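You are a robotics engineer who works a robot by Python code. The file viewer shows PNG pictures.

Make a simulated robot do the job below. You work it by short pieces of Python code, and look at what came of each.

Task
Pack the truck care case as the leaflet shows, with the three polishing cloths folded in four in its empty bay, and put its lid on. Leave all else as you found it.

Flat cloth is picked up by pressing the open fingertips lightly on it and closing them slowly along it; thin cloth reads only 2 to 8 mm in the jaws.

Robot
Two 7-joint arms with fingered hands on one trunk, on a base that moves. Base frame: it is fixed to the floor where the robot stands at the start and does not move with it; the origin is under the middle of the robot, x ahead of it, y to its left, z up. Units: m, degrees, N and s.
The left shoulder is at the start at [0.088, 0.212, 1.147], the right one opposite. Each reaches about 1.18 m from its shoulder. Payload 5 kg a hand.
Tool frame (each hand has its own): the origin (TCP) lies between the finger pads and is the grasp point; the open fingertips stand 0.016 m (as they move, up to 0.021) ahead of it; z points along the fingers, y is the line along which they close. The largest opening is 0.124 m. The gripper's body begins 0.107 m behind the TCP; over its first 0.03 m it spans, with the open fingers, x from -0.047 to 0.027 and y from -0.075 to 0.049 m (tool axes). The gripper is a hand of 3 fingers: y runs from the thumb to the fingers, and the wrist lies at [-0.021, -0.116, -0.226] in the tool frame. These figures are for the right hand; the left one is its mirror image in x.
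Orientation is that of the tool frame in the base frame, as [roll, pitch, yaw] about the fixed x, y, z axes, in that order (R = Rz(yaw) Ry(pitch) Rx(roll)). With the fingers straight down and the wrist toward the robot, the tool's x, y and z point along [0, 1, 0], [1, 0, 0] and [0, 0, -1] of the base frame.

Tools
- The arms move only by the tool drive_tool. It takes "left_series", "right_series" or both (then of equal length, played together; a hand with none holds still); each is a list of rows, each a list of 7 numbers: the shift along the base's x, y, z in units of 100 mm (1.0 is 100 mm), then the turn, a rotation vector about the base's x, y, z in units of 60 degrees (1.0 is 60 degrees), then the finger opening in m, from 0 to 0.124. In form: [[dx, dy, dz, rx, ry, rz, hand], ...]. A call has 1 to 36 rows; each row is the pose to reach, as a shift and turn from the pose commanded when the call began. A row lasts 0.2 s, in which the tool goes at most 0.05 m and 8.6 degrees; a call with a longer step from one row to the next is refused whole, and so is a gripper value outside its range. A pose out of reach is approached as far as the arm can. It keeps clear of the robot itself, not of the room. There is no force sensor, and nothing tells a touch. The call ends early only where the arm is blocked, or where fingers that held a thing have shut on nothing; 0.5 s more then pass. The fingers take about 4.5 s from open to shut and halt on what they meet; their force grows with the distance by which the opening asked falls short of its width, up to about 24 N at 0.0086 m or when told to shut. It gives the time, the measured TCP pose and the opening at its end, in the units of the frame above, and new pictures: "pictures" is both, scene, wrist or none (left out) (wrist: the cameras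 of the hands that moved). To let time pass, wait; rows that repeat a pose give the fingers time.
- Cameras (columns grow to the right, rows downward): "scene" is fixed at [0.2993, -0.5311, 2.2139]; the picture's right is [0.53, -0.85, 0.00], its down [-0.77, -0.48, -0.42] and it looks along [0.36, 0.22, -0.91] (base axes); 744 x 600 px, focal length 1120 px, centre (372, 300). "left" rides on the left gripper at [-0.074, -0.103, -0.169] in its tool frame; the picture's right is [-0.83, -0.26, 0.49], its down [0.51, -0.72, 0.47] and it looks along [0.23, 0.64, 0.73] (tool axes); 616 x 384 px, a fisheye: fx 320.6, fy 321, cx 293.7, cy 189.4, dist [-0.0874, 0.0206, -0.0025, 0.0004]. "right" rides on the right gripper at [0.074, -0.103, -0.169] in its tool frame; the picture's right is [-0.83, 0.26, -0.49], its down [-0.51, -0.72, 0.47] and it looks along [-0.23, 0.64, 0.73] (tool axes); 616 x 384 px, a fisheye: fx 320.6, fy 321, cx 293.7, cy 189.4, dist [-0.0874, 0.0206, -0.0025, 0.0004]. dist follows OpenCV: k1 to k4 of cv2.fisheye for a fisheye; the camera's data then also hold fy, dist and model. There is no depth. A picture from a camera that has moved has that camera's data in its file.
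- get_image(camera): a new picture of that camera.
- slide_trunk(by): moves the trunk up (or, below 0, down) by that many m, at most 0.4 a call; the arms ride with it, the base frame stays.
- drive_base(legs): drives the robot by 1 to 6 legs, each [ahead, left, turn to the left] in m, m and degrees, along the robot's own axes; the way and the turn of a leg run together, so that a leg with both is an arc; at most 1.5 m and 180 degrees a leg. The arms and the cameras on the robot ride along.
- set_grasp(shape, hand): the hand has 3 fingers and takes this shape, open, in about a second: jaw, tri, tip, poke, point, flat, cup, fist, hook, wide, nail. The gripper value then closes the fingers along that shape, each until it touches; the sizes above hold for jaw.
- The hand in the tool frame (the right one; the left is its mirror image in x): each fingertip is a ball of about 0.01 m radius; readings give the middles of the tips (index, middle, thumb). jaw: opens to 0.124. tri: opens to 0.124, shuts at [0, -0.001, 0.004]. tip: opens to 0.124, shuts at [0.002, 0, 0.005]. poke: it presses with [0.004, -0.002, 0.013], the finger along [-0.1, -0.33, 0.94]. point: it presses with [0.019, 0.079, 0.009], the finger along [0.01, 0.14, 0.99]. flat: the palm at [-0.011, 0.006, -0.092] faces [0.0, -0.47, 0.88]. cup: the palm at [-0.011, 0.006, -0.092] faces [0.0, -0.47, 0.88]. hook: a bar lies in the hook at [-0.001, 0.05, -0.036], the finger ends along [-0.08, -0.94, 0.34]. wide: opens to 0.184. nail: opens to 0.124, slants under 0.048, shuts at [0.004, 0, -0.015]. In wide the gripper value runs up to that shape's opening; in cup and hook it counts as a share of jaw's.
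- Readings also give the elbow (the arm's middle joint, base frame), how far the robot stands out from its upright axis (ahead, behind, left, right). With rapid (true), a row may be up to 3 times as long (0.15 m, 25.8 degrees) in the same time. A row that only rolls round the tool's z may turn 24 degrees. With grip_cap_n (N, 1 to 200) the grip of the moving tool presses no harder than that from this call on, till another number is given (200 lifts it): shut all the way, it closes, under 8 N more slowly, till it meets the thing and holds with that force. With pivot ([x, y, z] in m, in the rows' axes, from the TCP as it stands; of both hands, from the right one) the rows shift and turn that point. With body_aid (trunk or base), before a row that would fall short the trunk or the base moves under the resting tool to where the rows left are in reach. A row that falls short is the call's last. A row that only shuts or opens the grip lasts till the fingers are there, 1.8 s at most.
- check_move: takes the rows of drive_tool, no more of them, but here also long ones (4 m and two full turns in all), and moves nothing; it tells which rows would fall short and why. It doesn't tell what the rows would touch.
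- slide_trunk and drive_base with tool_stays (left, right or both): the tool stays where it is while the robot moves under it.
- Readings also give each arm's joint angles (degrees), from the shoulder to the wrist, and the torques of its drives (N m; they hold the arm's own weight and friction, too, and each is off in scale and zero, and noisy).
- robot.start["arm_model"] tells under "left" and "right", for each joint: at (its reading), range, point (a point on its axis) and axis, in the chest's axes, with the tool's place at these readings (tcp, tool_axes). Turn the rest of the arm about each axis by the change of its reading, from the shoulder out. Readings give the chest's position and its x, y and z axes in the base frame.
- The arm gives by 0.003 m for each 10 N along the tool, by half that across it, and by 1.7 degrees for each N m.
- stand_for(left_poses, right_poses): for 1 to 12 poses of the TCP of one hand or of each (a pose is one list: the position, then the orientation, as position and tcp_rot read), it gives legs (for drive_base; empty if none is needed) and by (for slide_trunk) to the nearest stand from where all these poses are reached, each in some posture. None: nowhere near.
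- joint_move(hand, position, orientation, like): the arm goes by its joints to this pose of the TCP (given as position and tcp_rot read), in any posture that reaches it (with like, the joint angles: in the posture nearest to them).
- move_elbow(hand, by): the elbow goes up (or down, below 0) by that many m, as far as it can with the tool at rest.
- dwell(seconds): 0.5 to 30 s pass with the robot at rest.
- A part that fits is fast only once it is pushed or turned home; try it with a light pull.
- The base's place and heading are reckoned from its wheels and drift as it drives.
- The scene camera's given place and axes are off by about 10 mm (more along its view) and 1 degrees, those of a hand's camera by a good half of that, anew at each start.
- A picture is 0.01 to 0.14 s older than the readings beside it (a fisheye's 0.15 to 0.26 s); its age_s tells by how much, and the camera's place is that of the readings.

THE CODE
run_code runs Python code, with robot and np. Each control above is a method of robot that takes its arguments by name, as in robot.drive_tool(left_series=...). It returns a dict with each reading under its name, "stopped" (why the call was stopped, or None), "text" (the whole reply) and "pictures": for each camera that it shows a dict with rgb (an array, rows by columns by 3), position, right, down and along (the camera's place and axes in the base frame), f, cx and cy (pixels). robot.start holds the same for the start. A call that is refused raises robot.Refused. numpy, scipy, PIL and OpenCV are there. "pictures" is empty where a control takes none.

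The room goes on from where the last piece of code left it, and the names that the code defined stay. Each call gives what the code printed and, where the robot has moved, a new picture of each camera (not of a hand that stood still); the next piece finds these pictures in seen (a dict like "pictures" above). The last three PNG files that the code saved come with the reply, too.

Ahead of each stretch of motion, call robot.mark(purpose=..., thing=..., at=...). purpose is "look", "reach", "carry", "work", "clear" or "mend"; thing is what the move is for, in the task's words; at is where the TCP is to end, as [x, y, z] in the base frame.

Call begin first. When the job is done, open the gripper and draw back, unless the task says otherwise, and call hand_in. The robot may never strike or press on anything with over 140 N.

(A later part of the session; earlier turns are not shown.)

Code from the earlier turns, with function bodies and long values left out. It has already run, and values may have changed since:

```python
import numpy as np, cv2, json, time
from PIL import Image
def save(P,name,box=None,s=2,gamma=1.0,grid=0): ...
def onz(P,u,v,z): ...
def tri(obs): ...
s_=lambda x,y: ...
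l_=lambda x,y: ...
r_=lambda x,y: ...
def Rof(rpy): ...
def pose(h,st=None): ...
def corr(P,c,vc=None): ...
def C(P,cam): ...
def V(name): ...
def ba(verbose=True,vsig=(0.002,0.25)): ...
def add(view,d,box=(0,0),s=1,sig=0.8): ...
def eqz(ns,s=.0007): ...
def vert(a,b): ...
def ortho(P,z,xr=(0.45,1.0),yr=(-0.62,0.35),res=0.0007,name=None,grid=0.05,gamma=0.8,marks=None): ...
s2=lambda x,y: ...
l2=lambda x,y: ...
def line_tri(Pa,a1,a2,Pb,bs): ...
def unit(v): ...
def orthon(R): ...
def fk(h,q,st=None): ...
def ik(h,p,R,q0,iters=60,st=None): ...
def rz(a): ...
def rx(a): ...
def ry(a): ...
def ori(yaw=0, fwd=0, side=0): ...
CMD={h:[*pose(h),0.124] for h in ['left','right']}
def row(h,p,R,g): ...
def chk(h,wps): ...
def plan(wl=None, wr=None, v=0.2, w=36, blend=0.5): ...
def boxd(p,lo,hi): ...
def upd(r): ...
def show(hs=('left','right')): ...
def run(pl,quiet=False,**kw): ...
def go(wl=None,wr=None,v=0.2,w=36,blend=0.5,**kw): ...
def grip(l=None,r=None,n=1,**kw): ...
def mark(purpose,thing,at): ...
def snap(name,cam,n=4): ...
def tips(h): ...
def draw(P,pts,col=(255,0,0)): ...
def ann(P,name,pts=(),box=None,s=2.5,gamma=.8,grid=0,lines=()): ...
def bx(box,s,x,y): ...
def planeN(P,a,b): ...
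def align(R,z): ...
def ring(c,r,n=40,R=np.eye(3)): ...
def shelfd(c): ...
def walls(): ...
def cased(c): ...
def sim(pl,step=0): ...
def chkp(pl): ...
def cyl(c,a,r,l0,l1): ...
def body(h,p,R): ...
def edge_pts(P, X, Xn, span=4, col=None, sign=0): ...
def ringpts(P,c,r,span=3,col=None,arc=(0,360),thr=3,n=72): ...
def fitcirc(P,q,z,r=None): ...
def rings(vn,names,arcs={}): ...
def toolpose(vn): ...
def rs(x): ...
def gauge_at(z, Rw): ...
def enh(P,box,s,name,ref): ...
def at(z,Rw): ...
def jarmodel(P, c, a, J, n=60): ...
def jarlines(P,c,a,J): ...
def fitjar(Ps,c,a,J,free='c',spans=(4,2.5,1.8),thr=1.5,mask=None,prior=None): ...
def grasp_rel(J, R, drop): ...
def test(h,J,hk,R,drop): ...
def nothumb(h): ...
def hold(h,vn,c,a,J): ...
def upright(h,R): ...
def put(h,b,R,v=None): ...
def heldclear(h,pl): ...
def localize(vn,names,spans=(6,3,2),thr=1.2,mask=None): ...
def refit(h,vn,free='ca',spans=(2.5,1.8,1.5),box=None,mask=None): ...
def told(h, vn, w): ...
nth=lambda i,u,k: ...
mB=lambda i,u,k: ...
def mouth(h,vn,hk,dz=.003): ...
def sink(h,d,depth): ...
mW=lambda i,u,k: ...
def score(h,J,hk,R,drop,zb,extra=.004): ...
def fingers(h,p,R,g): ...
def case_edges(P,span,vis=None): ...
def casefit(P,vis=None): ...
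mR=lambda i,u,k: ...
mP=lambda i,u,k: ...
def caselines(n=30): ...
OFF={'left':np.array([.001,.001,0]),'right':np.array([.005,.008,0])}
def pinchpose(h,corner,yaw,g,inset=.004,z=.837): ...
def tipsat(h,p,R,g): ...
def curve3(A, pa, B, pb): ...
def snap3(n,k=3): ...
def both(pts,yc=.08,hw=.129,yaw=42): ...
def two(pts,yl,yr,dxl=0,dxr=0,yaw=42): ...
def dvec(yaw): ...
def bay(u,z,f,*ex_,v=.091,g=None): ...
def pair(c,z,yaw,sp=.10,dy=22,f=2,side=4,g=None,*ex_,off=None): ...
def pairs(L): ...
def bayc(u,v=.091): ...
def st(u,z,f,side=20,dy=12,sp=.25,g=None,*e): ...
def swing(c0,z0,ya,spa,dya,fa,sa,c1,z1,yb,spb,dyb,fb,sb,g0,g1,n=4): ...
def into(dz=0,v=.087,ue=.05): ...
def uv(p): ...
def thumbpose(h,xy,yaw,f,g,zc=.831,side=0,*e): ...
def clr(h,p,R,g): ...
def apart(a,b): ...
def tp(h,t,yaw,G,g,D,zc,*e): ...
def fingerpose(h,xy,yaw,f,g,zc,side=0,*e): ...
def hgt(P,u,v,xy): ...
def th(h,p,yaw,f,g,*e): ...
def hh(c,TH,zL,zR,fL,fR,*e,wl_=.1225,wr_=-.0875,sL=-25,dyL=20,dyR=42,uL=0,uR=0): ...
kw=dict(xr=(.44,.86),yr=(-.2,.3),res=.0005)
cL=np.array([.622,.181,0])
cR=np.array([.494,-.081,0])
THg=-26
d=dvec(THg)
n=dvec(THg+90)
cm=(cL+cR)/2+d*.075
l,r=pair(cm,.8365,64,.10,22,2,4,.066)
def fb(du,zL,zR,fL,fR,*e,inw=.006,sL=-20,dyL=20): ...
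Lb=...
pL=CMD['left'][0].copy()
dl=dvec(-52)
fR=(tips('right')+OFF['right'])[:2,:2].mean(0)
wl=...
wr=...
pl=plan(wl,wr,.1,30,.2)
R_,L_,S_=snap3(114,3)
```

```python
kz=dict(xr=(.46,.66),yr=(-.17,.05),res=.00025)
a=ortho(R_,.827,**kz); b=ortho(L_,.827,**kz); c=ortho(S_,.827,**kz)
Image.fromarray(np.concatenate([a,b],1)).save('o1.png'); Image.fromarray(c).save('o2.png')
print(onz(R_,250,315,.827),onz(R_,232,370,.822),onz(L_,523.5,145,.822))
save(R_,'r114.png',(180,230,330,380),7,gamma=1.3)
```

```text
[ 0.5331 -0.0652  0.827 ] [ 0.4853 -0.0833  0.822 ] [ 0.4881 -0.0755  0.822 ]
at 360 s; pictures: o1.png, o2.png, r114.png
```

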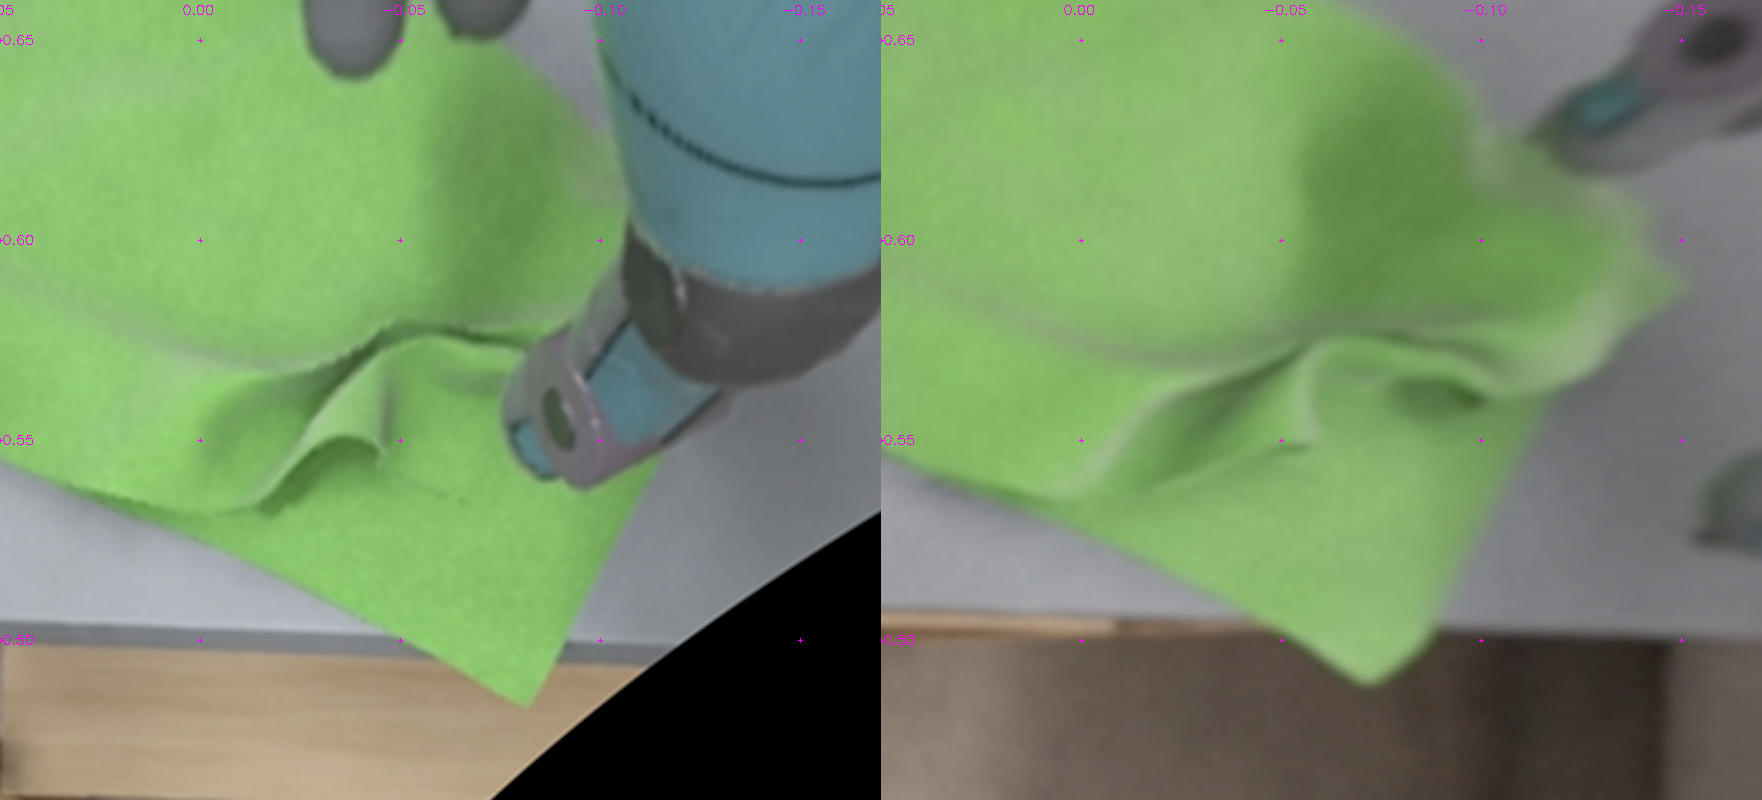

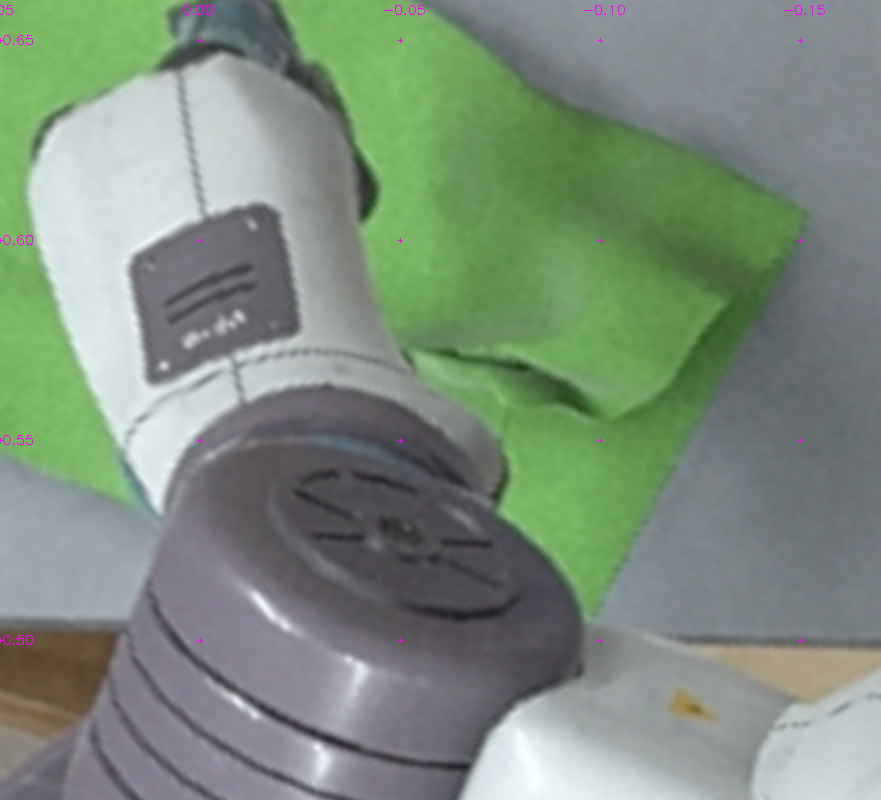

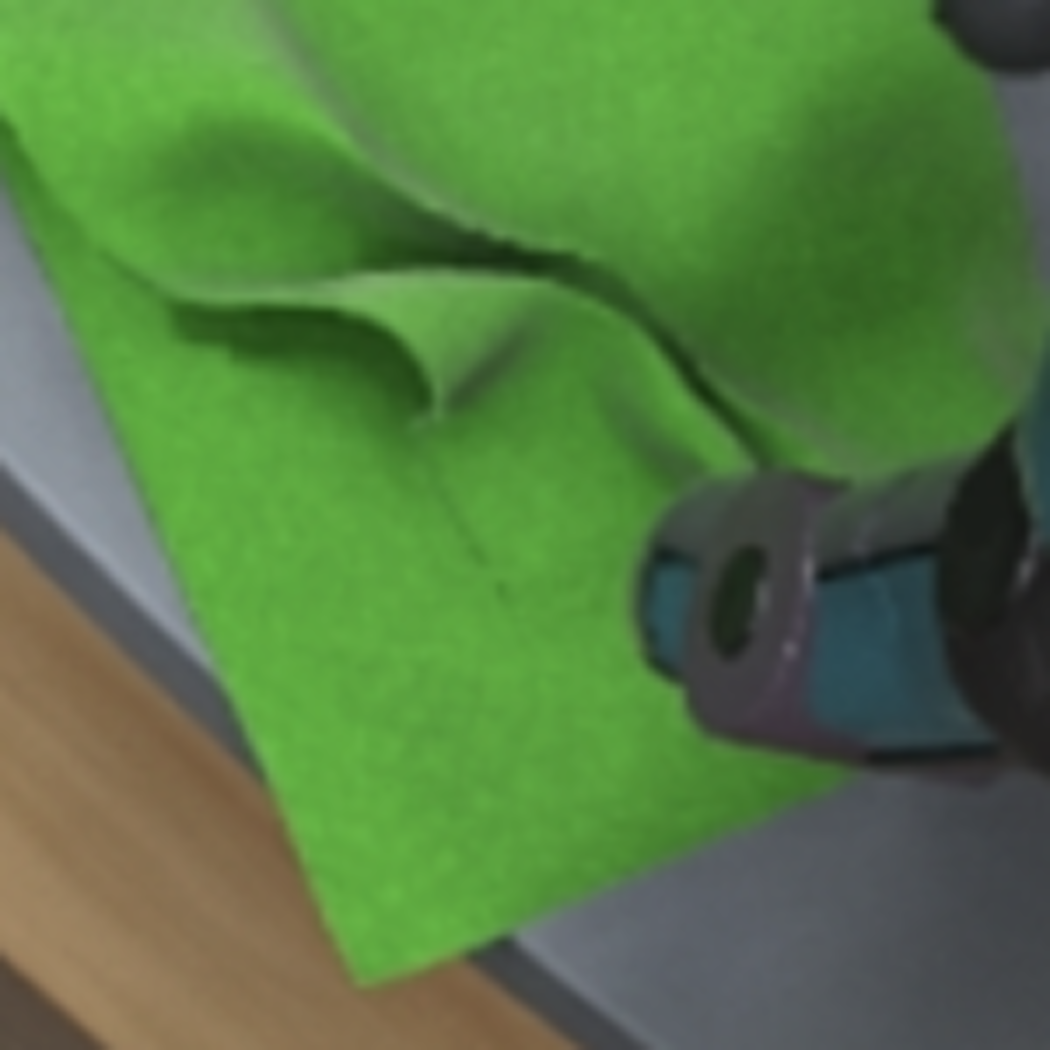

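```python
fP=np.array([.613,-.042])
def fp(h,xy,yaw,g,D,zt,*e):
    f=np.degrees(np.arcsin((D+.001)/(g+.021))); return fingerpose(h,xy,yaw,f,g,zt+D,0,*e)
wr=[fp('right',fP,18,.048,-.001,.856,.1),fp('right',fP,18,.048,-.001,.8345,.04),fp('right',fP,18,.094,-.001,.8345,.04,2.0),fp('right',fP,18,.094,-.001,.8345,.04,.2),fp('right',fP+[.002,0],18,.094,0,.86,.06),fp('right',fP+[.02,.005],26,.08,.003,.895,.1)]
pl=plan(None,wr,.1,30,.2); sim(pl)
mark('work','green polishing cloth',wr[2][0]); run(pl)
R_,L_,S_=snap3(115,3)
a=ortho(S_,.825,**kw); b=ortho(R_,.825,**kw); Image.fromarray(np.concatenate([a,b],1)).save('o1.png'); save(L_,'l115.png',gamma=.9);save(R_,'r115.png',gamma=.9)
```

```text
right 22 rows; clear shelf 0.201 case 0.131 fingers-case 0.111 table 0.073; ik err 0.0001; max dq 5 [ 94.  48. -59. 116.  55. -74.  35.]
 hands apart: min 0.142 at row 21, end 0.142
t 365.3 chest [-0.081, 0.0504, 1.1632]
right pos [ 0.5878 -0.0661  0.9012] dev mm [-0.3 -0.   0.2] deg [-0.1  0.  -0. ] grip 0.0799 q [94.6, 47.6, -58.7, 115.7, 54.6, -73.8, 34.9] elbow [0.2469, -0.4949, 1.0051] tau [38.71, 8.39, 22.01, 2.54, -0.67, 1.58, -0.32]
at 365 s; pictures: scene, right, o1.png, l115.png, r115.png
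```

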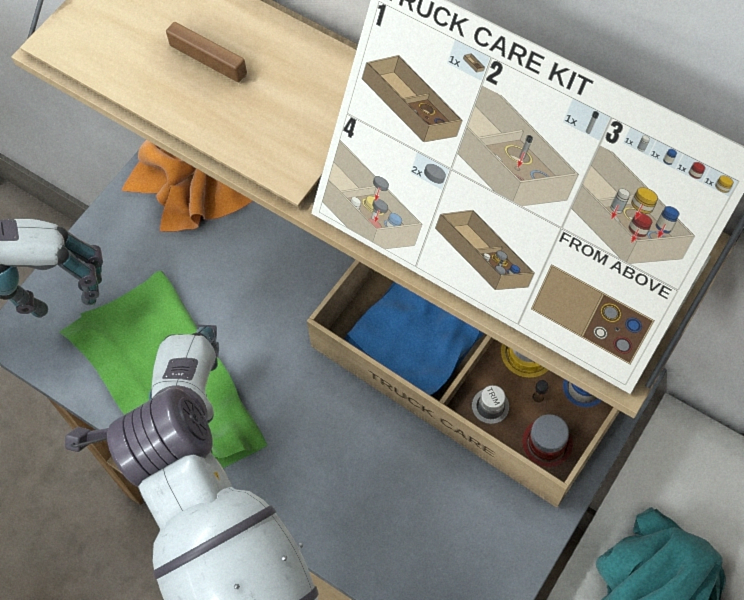

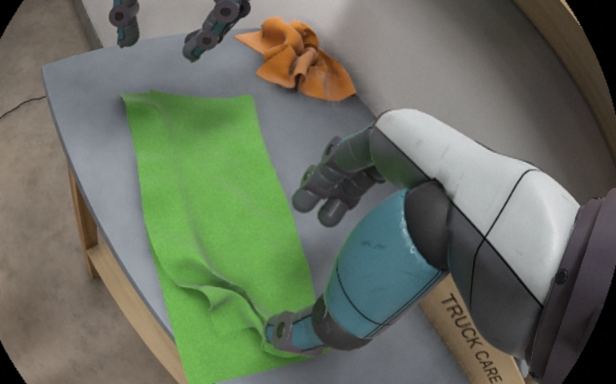

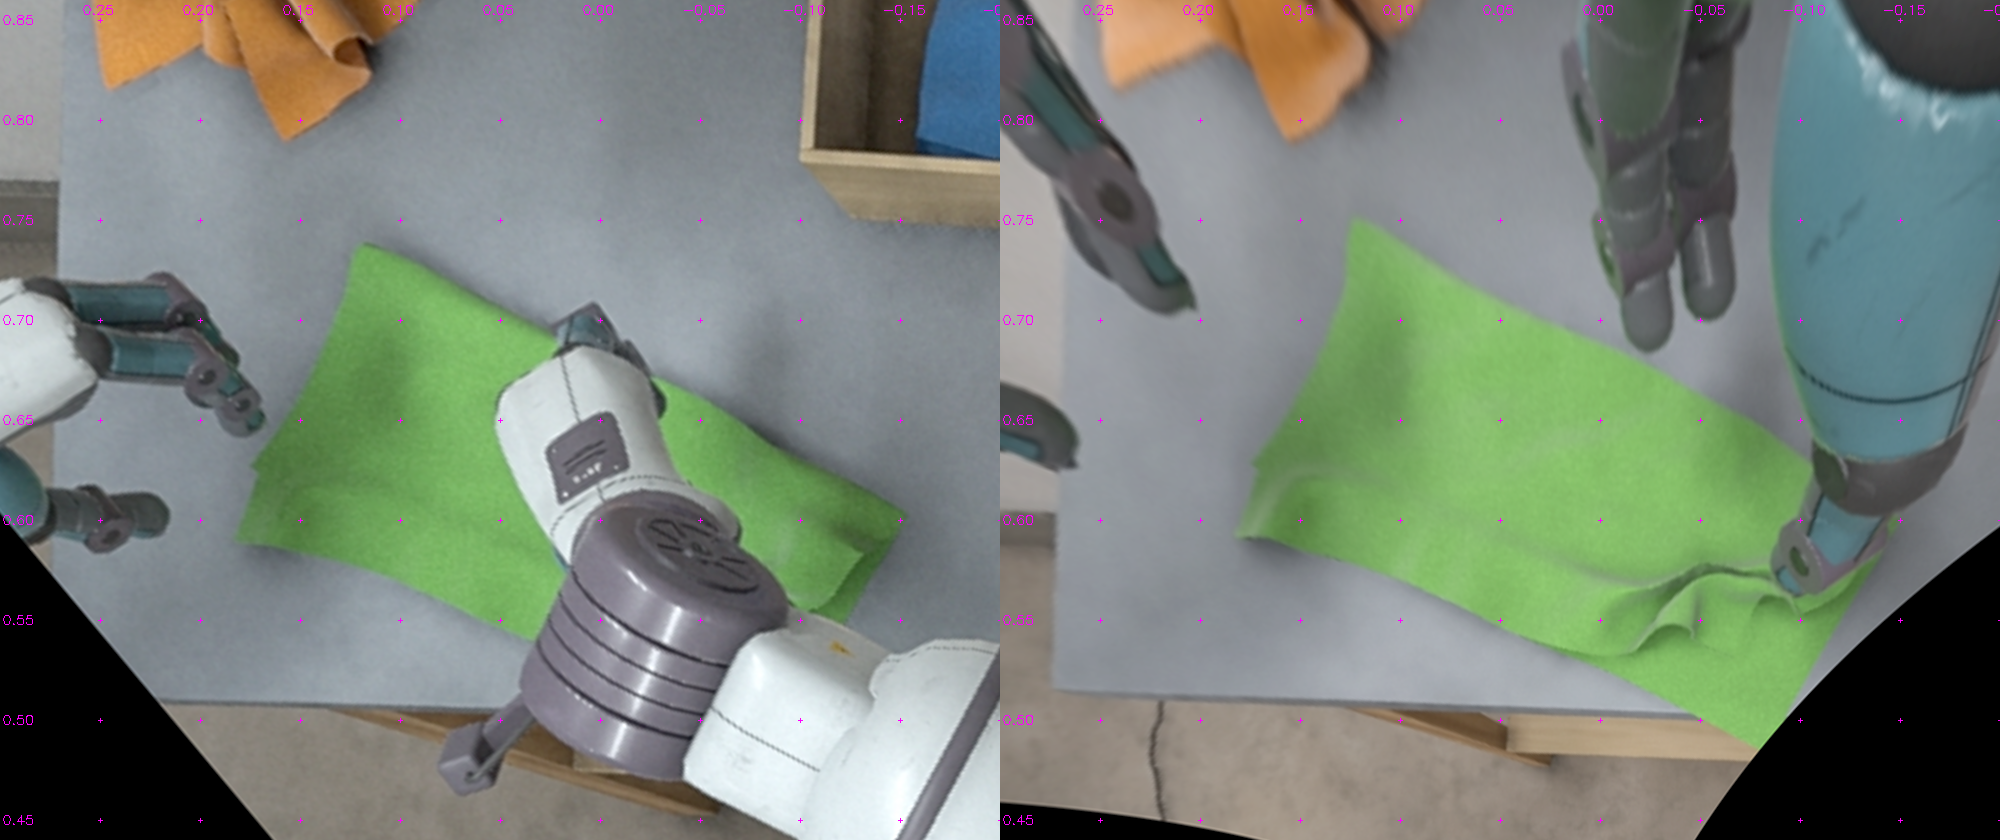

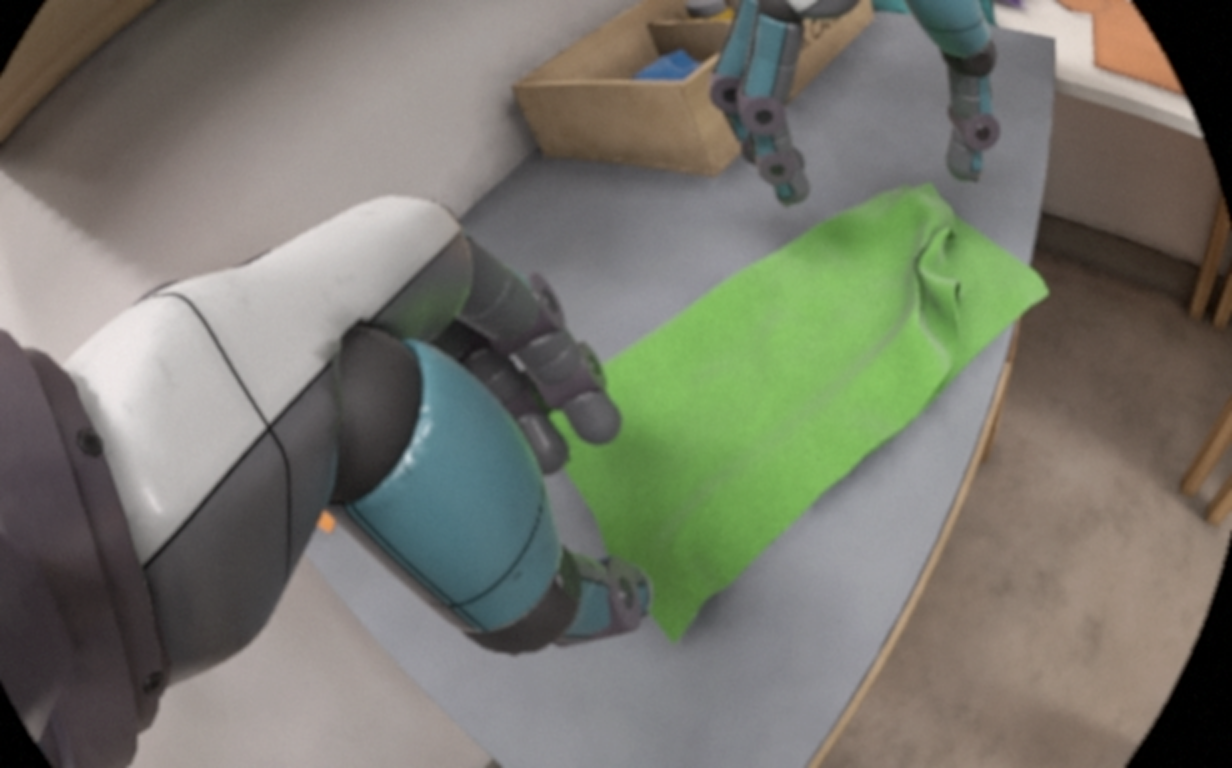

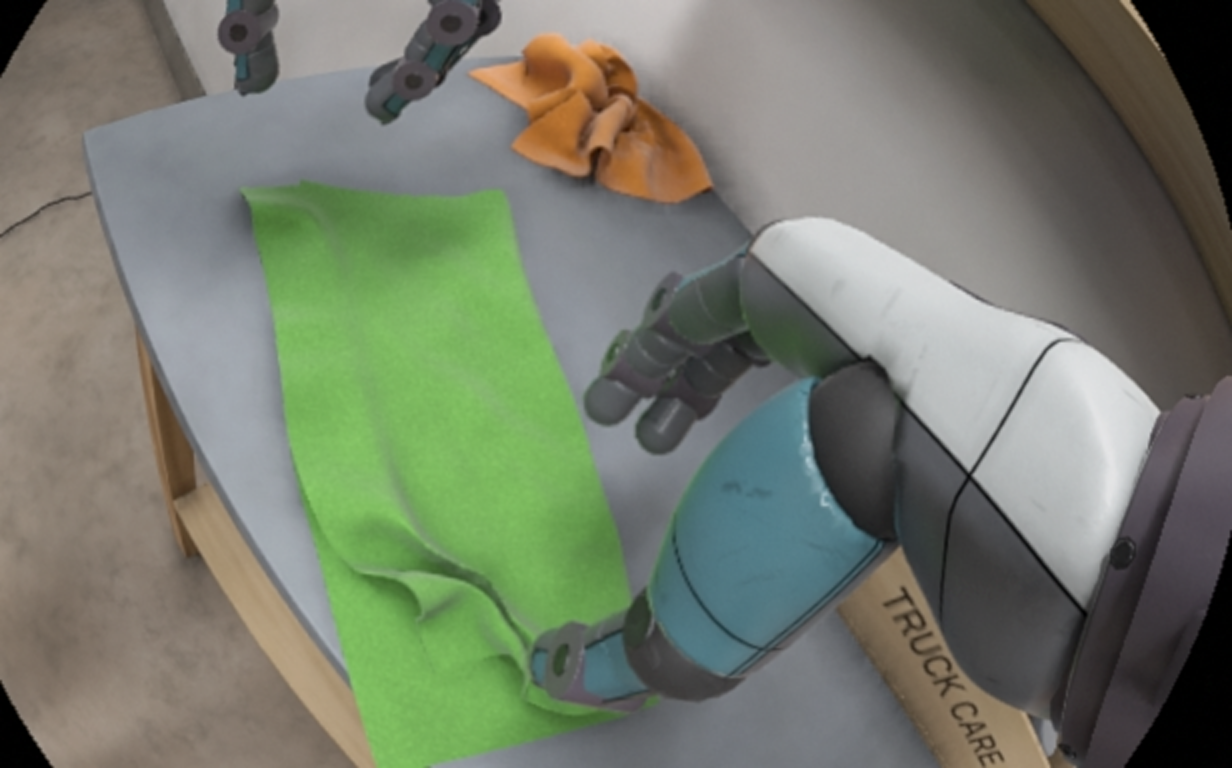

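```python
pin=(.635,.035)
wl=[fingerpose('left',(.635,.07),-34,-4,.05,.87),fingerpose('left',pin,-30,-7,.05,.846),fingerpose('left',pin,-30,-7,.05,.831,0,.04),fingerpose('left',pin,-30,-7,.05,.831),fingerpose('left',pin,-30,-7,.05,.831),fingerpose('left',pin,-28,-5,.05,.831)]
wr=[fingerpose('right',(.612,-.048),22,-10,.06,.875),fingerpose('right',(.604,-.048),20,-17,.05,.85),fingerpose('right',(.602,-.048),20,-17,.05,.838,0,.04),fingerpose('right',(.55,-.064),20,-15,.05,.8378,0,.05),fingerpose('right',(.492,-.082),20,-10,.05,.8375,0,.05),fingerpose('right',(.50,-.082),24,-4,.055,.89,0,.1)]
pl=plan(wl,wr,.1,30,.2); sim(pl,5)
```

```text
left 0 [0.612 0.16  0.901] [105.  52. -73. 107.  77. -54.  19.] elbow [0.25 0.62 1.07] wrist [0.54  0.287 1.11 ] shelf 0.173 case 0.293 fing 0.264
left 5 [0.605 0.07  0.866] [110.  38. -79. 105.  62. -69.  37.] elbow [0.33 0.53 1.07] wrist [0.537 0.137 1.102] shelf 0.173 case 0.191 fing 0.174
left 10 [0.605 0.051 0.84 ] [109.  35. -81. 104.  60. -70.  40.] elbow [0.34 0.51 1.06] wrist [0.54  0.113 1.078] shelf 0.178 case 0.170 fing 0.159
left 15 [0.605 0.051 0.84 ] [109.  35. -81. 104.  60. -70.  40.] elbow [0.34 0.51 1.06] wrist [0.54  0.113 1.078] shelf 0.178 case 0.170 fing 0.159
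left 20 [0.605 0.051 0.84 ] [109.  35. -81. 104.  60. -70.  40.] elbow [0.34 0.51 1.06] wrist [0.539 0.113 1.078] shelf 0.179 case 0.170 fing 0.159
left 23 [0.604 0.05  0.839] [108.  36. -81. 105.  57. -70.  44.] elbow [0.33 0.51 1.05] wrist [0.53  0.114 1.074] shelf 0.189 case 0.173 fing 0.160
left 24 rows; clear shelf 0.173 case 0.170 fingers-case 0.159 table 0.071; ik err 0.0001; max dq 4 [108.  36. -81. 105.  57. -70.  44.]
right 0 [ 0.587 -0.066  0.899] [ 95.  47. -59. 115.  55. -75.  35.] elbow [ 0.25 -0.49  1.01] wrist [ 0.488 -0.137  1.123] shelf 0.203 case 0.143 fing 0.112
right 5 [ 0.575 -0.068  0.876] [ 98.  42. -62. 109.  61. -87.  37.] elbow [ 0.28 -0.46  1.01] wrist [ 0.527 -0.109  1.122] shelf 0.173 case 0.126 fing 0.116
right 10 [ 0.554 -0.072  0.852] [ 97.  43. -63. 110.  62. -88.  39.] elbow [ 0.27 -0.47  1.  ] wrist [ 0.516 -0.108  1.101] shelf 0.188 case 0.135 fing 0.131
right 15 [ 0.507 -0.086  0.851] [ 94.  49. -62. 119.  60. -87.  43.] elbow [ 0.24 -0.5   1.  ] wrist [ 0.46  -0.126  1.098] shelf 0.243 case 0.176 fing 0.171
right 20 [ 0.462 -0.101  0.851] [ 91.  55. -61. 128.  57. -84.  46.] elbow [ 0.2  -0.53  1.01] wrist [ 0.398 -0.147  1.093] shelf 0.304 case 0.223 fing 0.215
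right 23 [ 0.466 -0.104  0.898] [ 92.  57. -58. 131.  59. -80.  43.] elbow [ 0.19 -0.55  1.02] wrist [ 0.384 -0.164  1.131] shelf 0.289 case 0.236 fing 0.215
right 24 rows; clear shelf 0.165 case 0.121 fingers-case 0.112 table 0.078; ik err 0.0002; max dq 3 [ 92.  57. -58. 131.  59. -80.  43.]
 hands apart: min 0.002 at row 7, end 0.076
at 365 s; pictures: none, as the robot has not moved
```

```python
pin=(.645,.06)
wl=[fingerpose('left',(.64,.085),-40,-2,.05,.87),fingerpose('left',pin,-42,-5,.05,.846),fingerpose('left',pin,-42,-5,.05,.831,0,.04),fingerpose('left',pin,-42,-5,.05,.831),fingerpose('left',pin,-42,-5,.05,.831),fingerpose('left',pin,-42,-5,.05,.831)]
pl=plan(wl,wr,.1,30,.2); sim(pl)
print(min(apart(a,b) for a,b in zip(pl['left'],pl['right'])))
if min(apart(a,b) for a,b in zip(pl['left'],pl['right']))>.012:
    mark('work','green polishing cloth',wr[4][0]); run(pl)
    R_,L_,S_=snap3(116,3)
    a=ortho(L_,.825,**kw); b=ortho(R_,.825,**kw); Image.fromarray(np.concatenate([a,b],1)).save('o1.png'); save(L_,'l116.png',gamma=.9);save(R_,'r116.png',gamma=.9)
```

```text
left 23 rows; clear shelf 0.156 case 0.189 fingers-case 0.177 table 0.071; ik err 0.0001; max dq 4 [108.  39. -80. 101.  67. -63.  22.]
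right 23 rows; clear shelf 0.164 case 0.121 fingers-case 0.113 table 0.078; ik err 0.0002; max dq 3 [ 92.  57. -58. 131.  59. -80.  43.]
 hands apart: min 0.049 at row 6, end 0.134
0.04330831062239743
t 370.4 chest [-0.0811, 0.0505, 1.1633]
left pos [0.619  0.082  0.8394] dev mm [0.2 0.3 0.4] deg [-0.1 -0.1  0. ] grip 0.0497 q [107.7, 38.8, -79.4, 101.5, 67.3, -63.1, 22.0] elbow [0.3202, 0.5331, 1.0562] tau [37.01, 2.13, 22.34, 3.26, -0.32, 0.95, -0.23]
right pos [ 0.4666 -0.1042  0.898 ] dev mm [ 0.2 -0.   0.4] deg [-0.   0.1 -0.1] grip 0.0539 q [92.2, 57.1, -57.8, 130.8, 58.9, -80.5, 42.9] elbow [0.19, -0.5471, 1.0242] tau [32.11, 10.27, 19.75, 1.3, -0.58, 1.16, -0.27]
at 370 s; pictures: scene, right, left, o1.png, l116.png, r116.png
```

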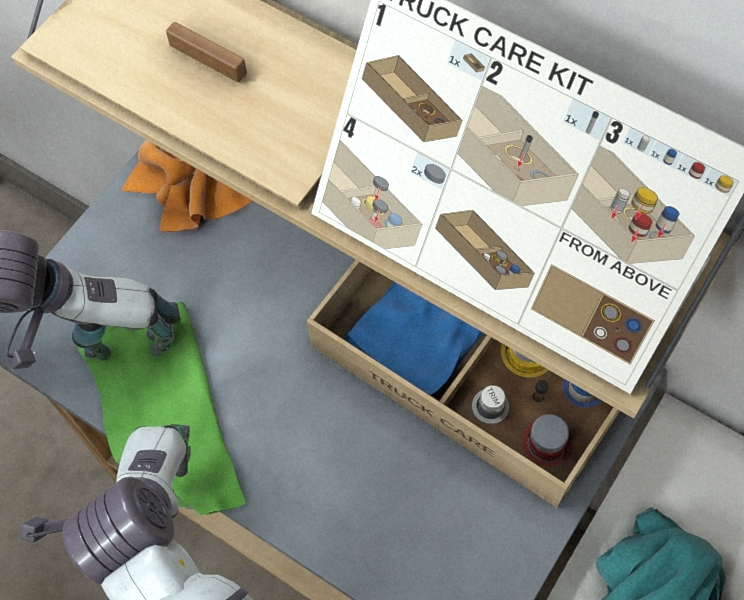

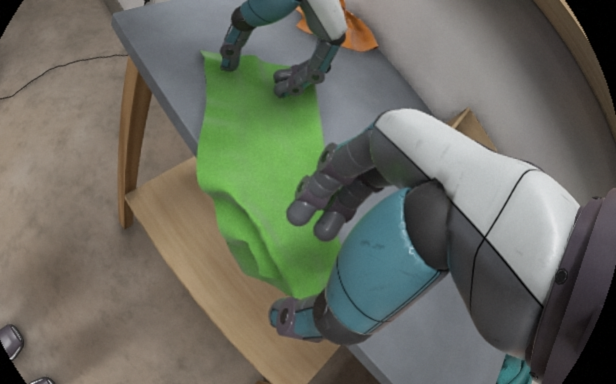

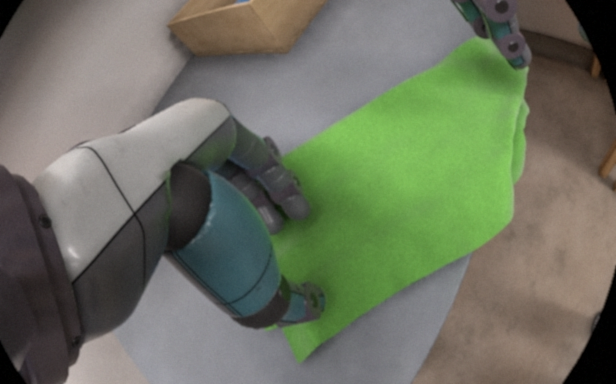

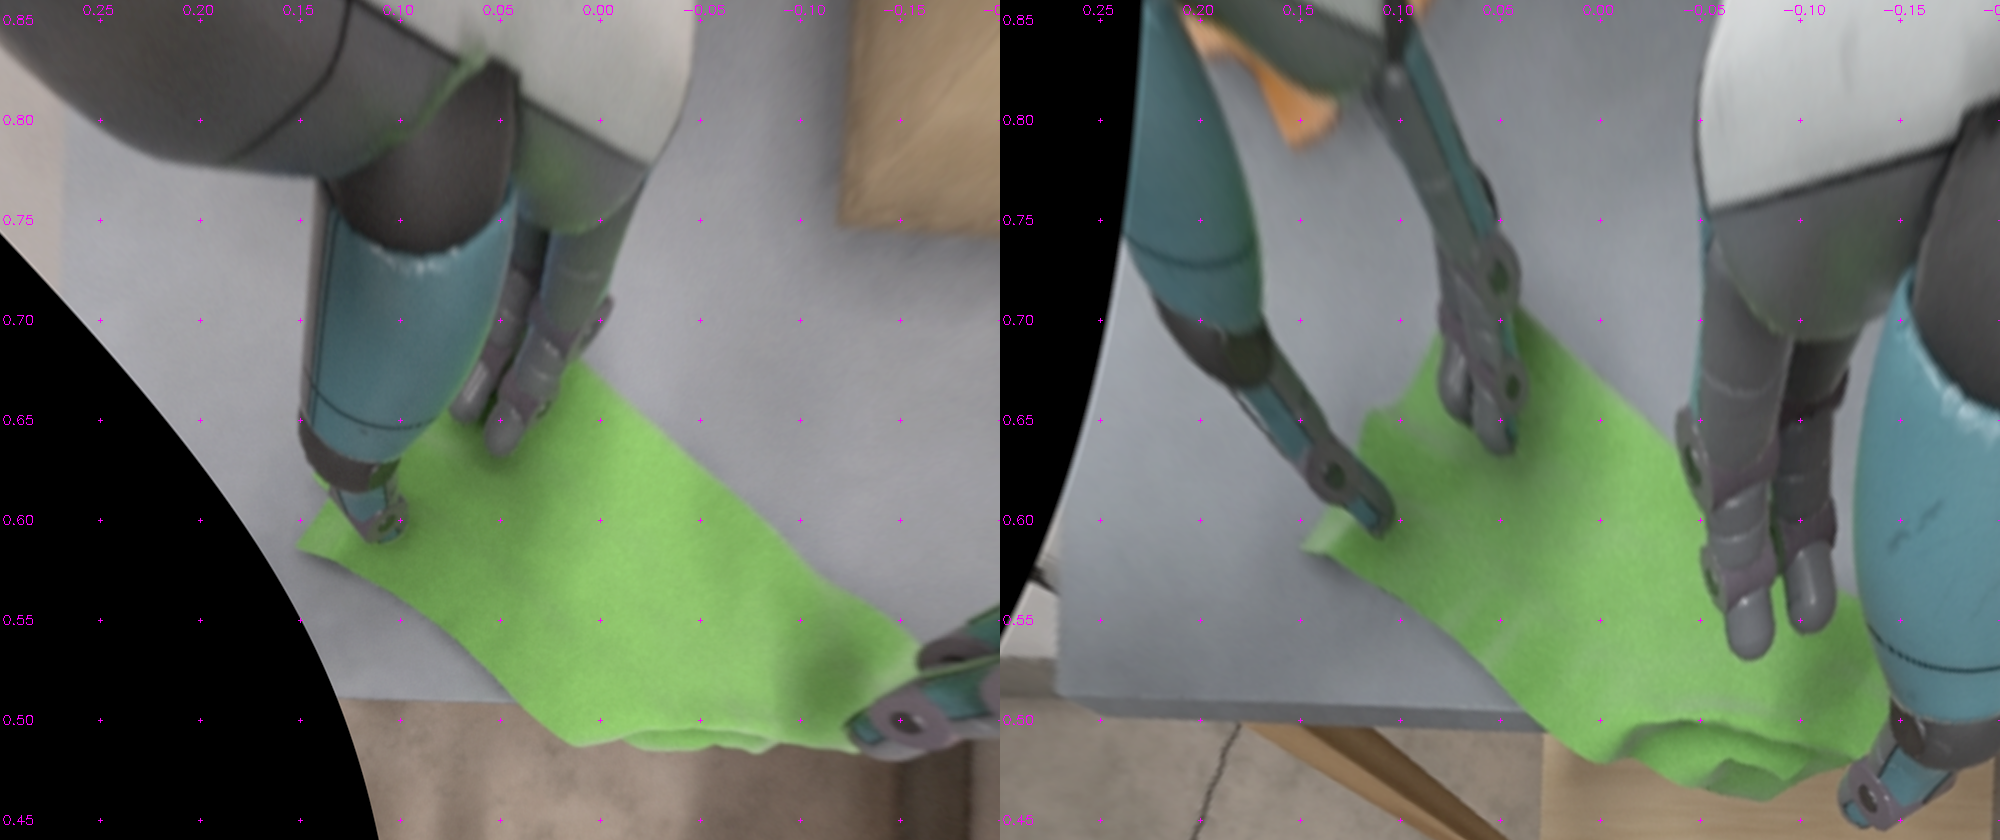

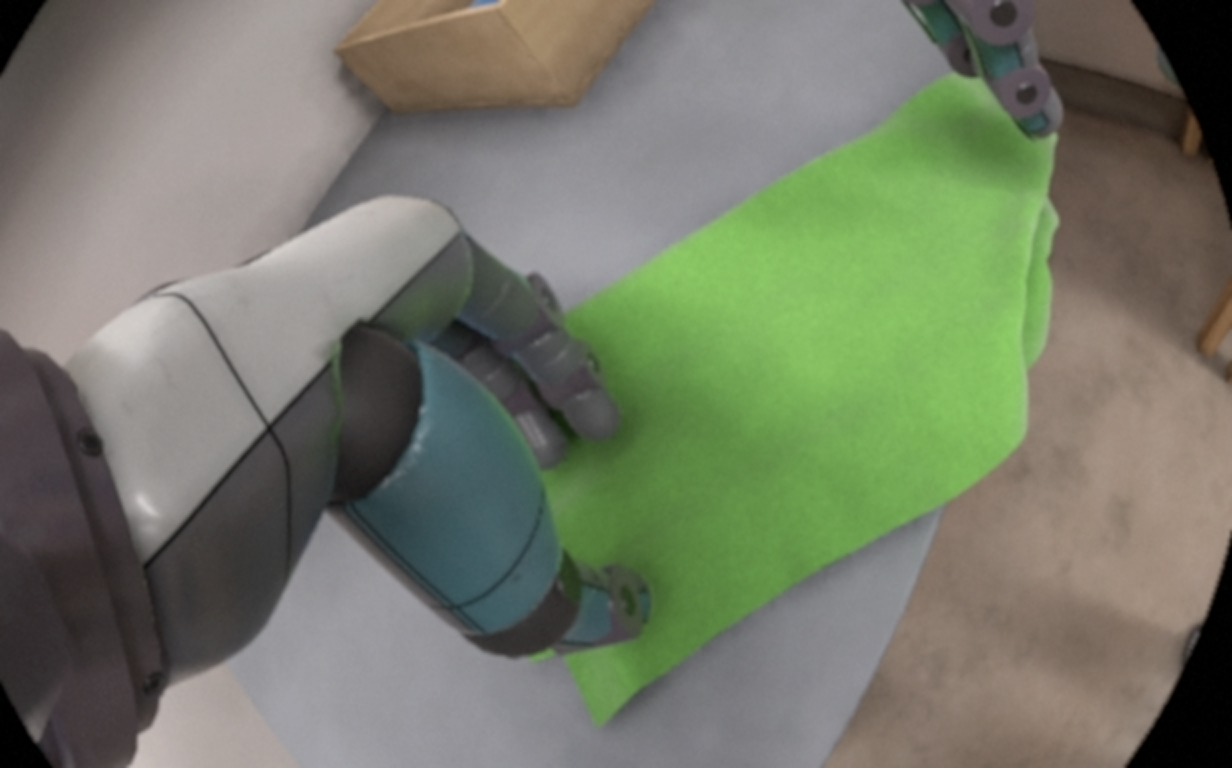

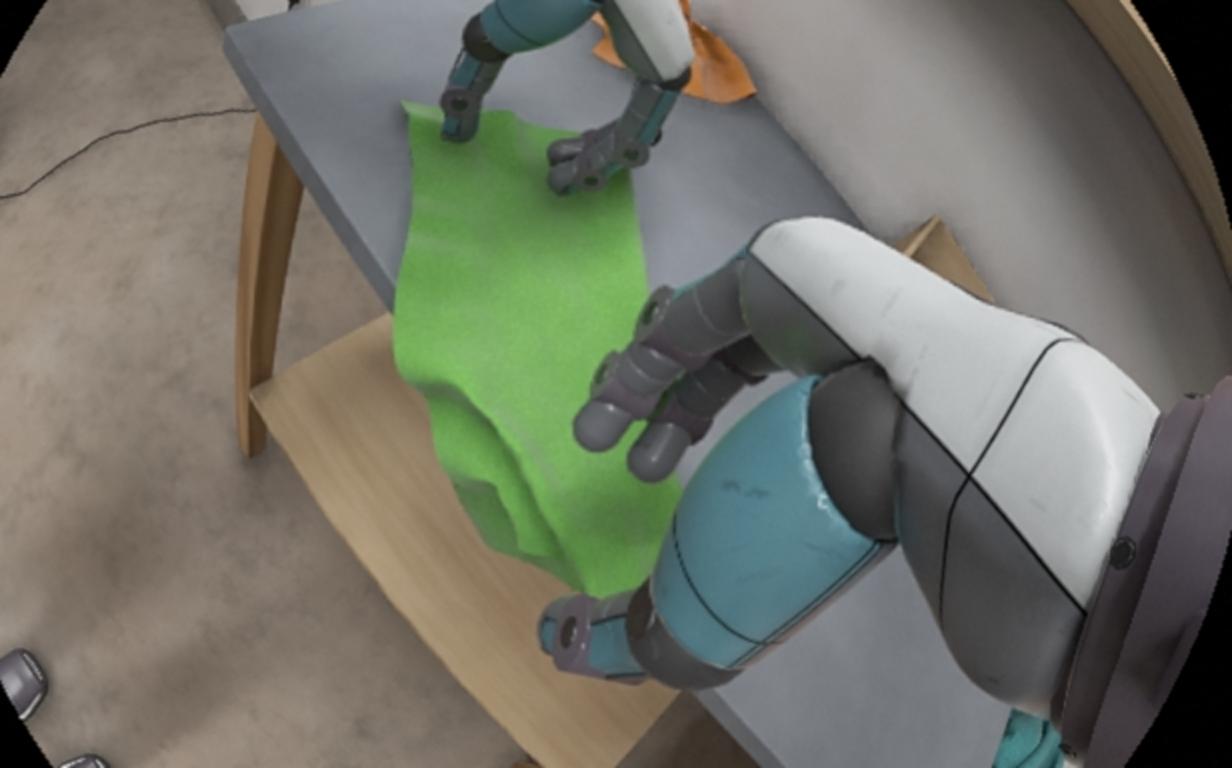

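```python
save(R_,'r116.png',(180,160,350,320),7,gamma=1.0); save(L_,'l116.png',(450,20,580,270),5,gamma=1.2); ortho(S_,.825,name='o1.png',**kw)
```

```text
at 370 s; pictures: r116.png, l116.png, o1.png
```

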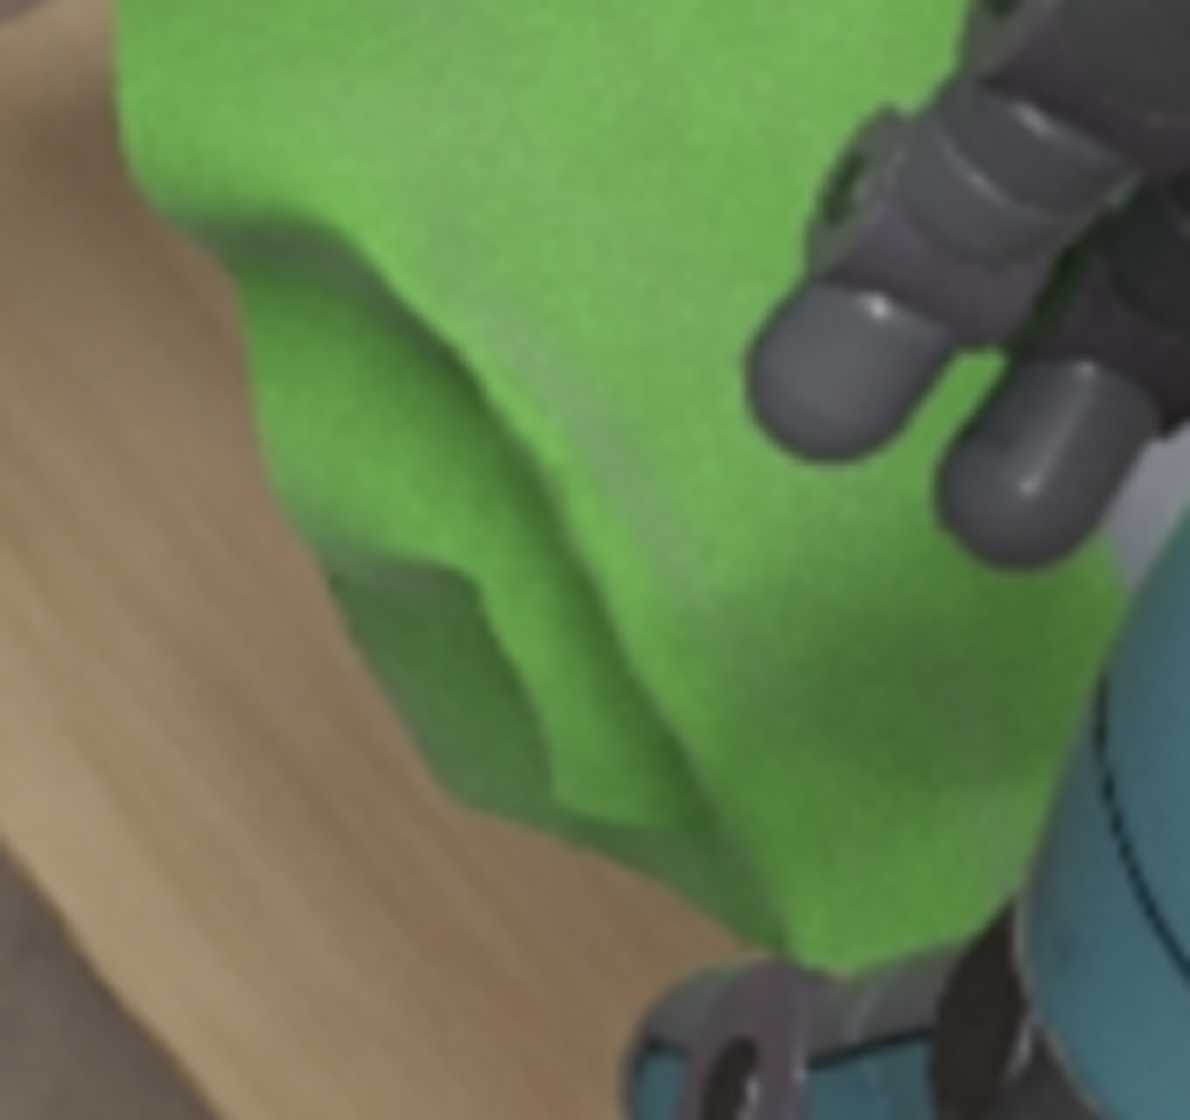

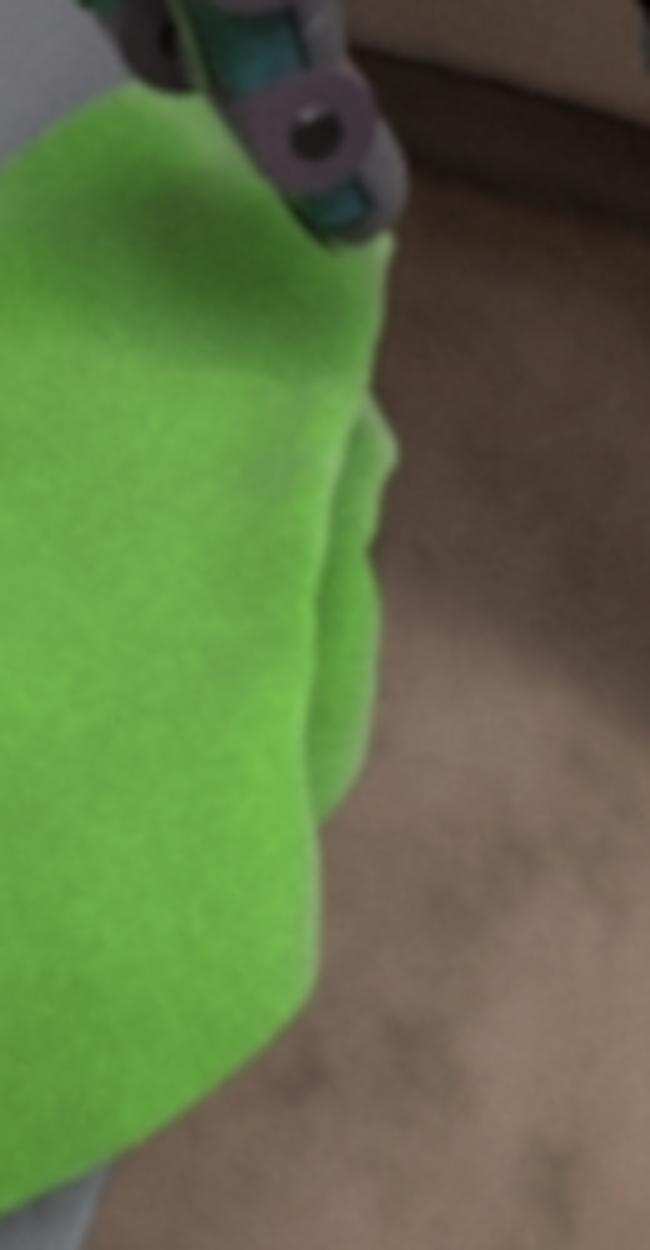

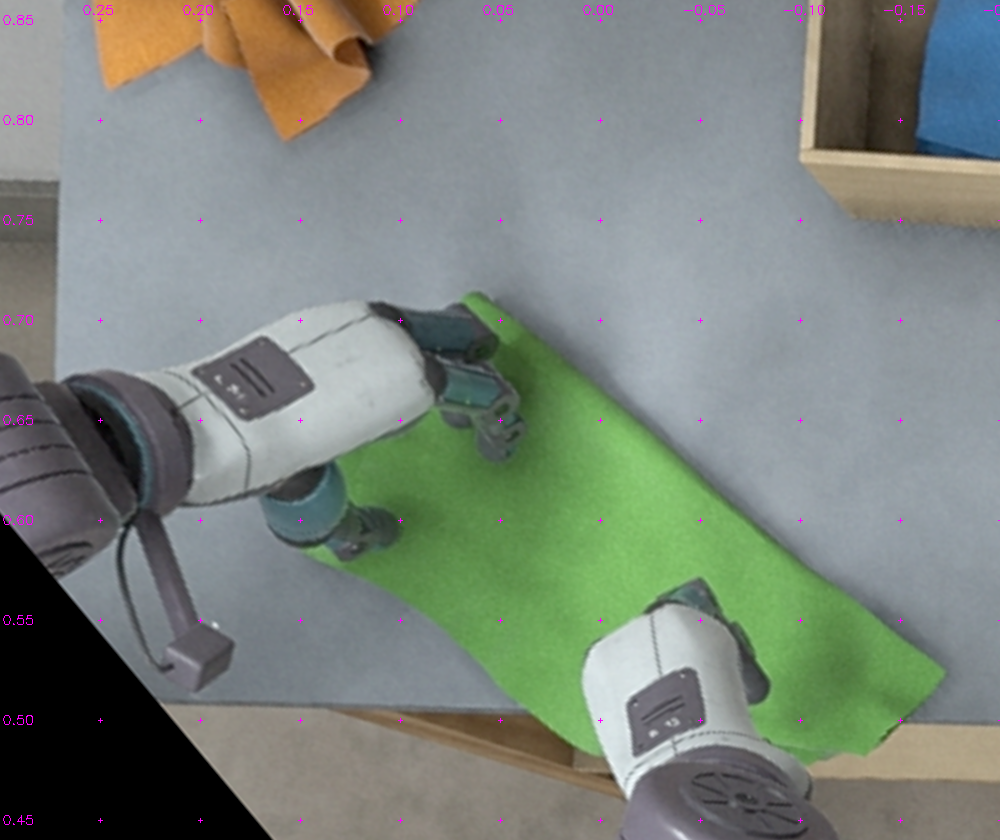

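```python
a0=np.array([.645,.06]); b0=np.array([.553,-.10]); a1=a0+[.066,.052]; b1=b0+[.080,.045]
wl=[fingerpose('left',a0,-42,-4,.05,.829),fingerpose('left',a0,-42,-4,.05,.829),fingerpose('left',a1,-40,-4,.05,.829),fingerpose('left',a1+[-.01,0],-34,0,.055,.885)]
wr=[fingerpose('right',b0,26,-8,.055,.852,0,.1),fingerpose('right',b0,26,-9,.055,.8305,0,.04),fingerpose('right',b1,29,-9,.055,.8305,0,.06),fingerpose('right',b1+[.01,0],36,-3,.06,.888,0,.1)]
pl=plan(wl,wr,.1,30,.2); sim(pl); print(min(apart(a,b) for a,b in zip(pl['left'],pl['right'])))
mark('mend','green polishing cloth',wr[2][0]); run(pl)
R_,L_,S_=snap3(117,3)
a=ortho(S_,.825,**kw); b=ortho(R_,.825,**kw); Image.fromarray(np.concatenate([a,b],1)).save('o1.png'); save(L_,'l117.png',gamma=1.1);save(R_,'r117.png',gamma=1.1)
```

```text
left 18 rows; clear shelf 0.112 case 0.189 fingers-case 0.177 table 0.069; ik err 0.0002; max dq 4 [110.  42. -77.  99.  67. -62.  24.]
right 18 rows; clear shelf 0.158 case 0.099 fingers-case 0.092 table 0.072; ik err 0.0001; max dq 3 [ 97.  46. -59. 107.  66. -73.  18.]
 hands apart: min 0.121 at row 16, end 0.122
0.11585236431829331
t 374.5 chest [-0.0809, 0.0503, 1.1629]
left pos [0.6691 0.1318 0.8902] dev mm [-0.2  0.1  0.2] deg [-0.2 -0.2 -0.1] grip 0.0546 q [110.0, 42.4, -76.9, 99.4, 66.6, -61.3, 24.6] elbow [0.307, 0.558, 1.0759] tau [39.14, 2.23, 23.34, 1.64, -0.46, 1.37, -0.2]
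right pos [ 0.6109 -0.0856  0.8952] dev mm [-0.2 -0.3  0.1] deg [-0.1 -0.1  0.2] grip 0.0596 q [96.8, 46.5, -58.9, 107.2, 65.8, -73.3, 17.6] elbow [0.259, -0.4879, 1.014] tau [41.44, 7.61, 22.5, 2.27, -0.27, 1.44, -0.16]
at 374 s; pictures: scene, right, left, o1.png, l117.png, r117.png
```

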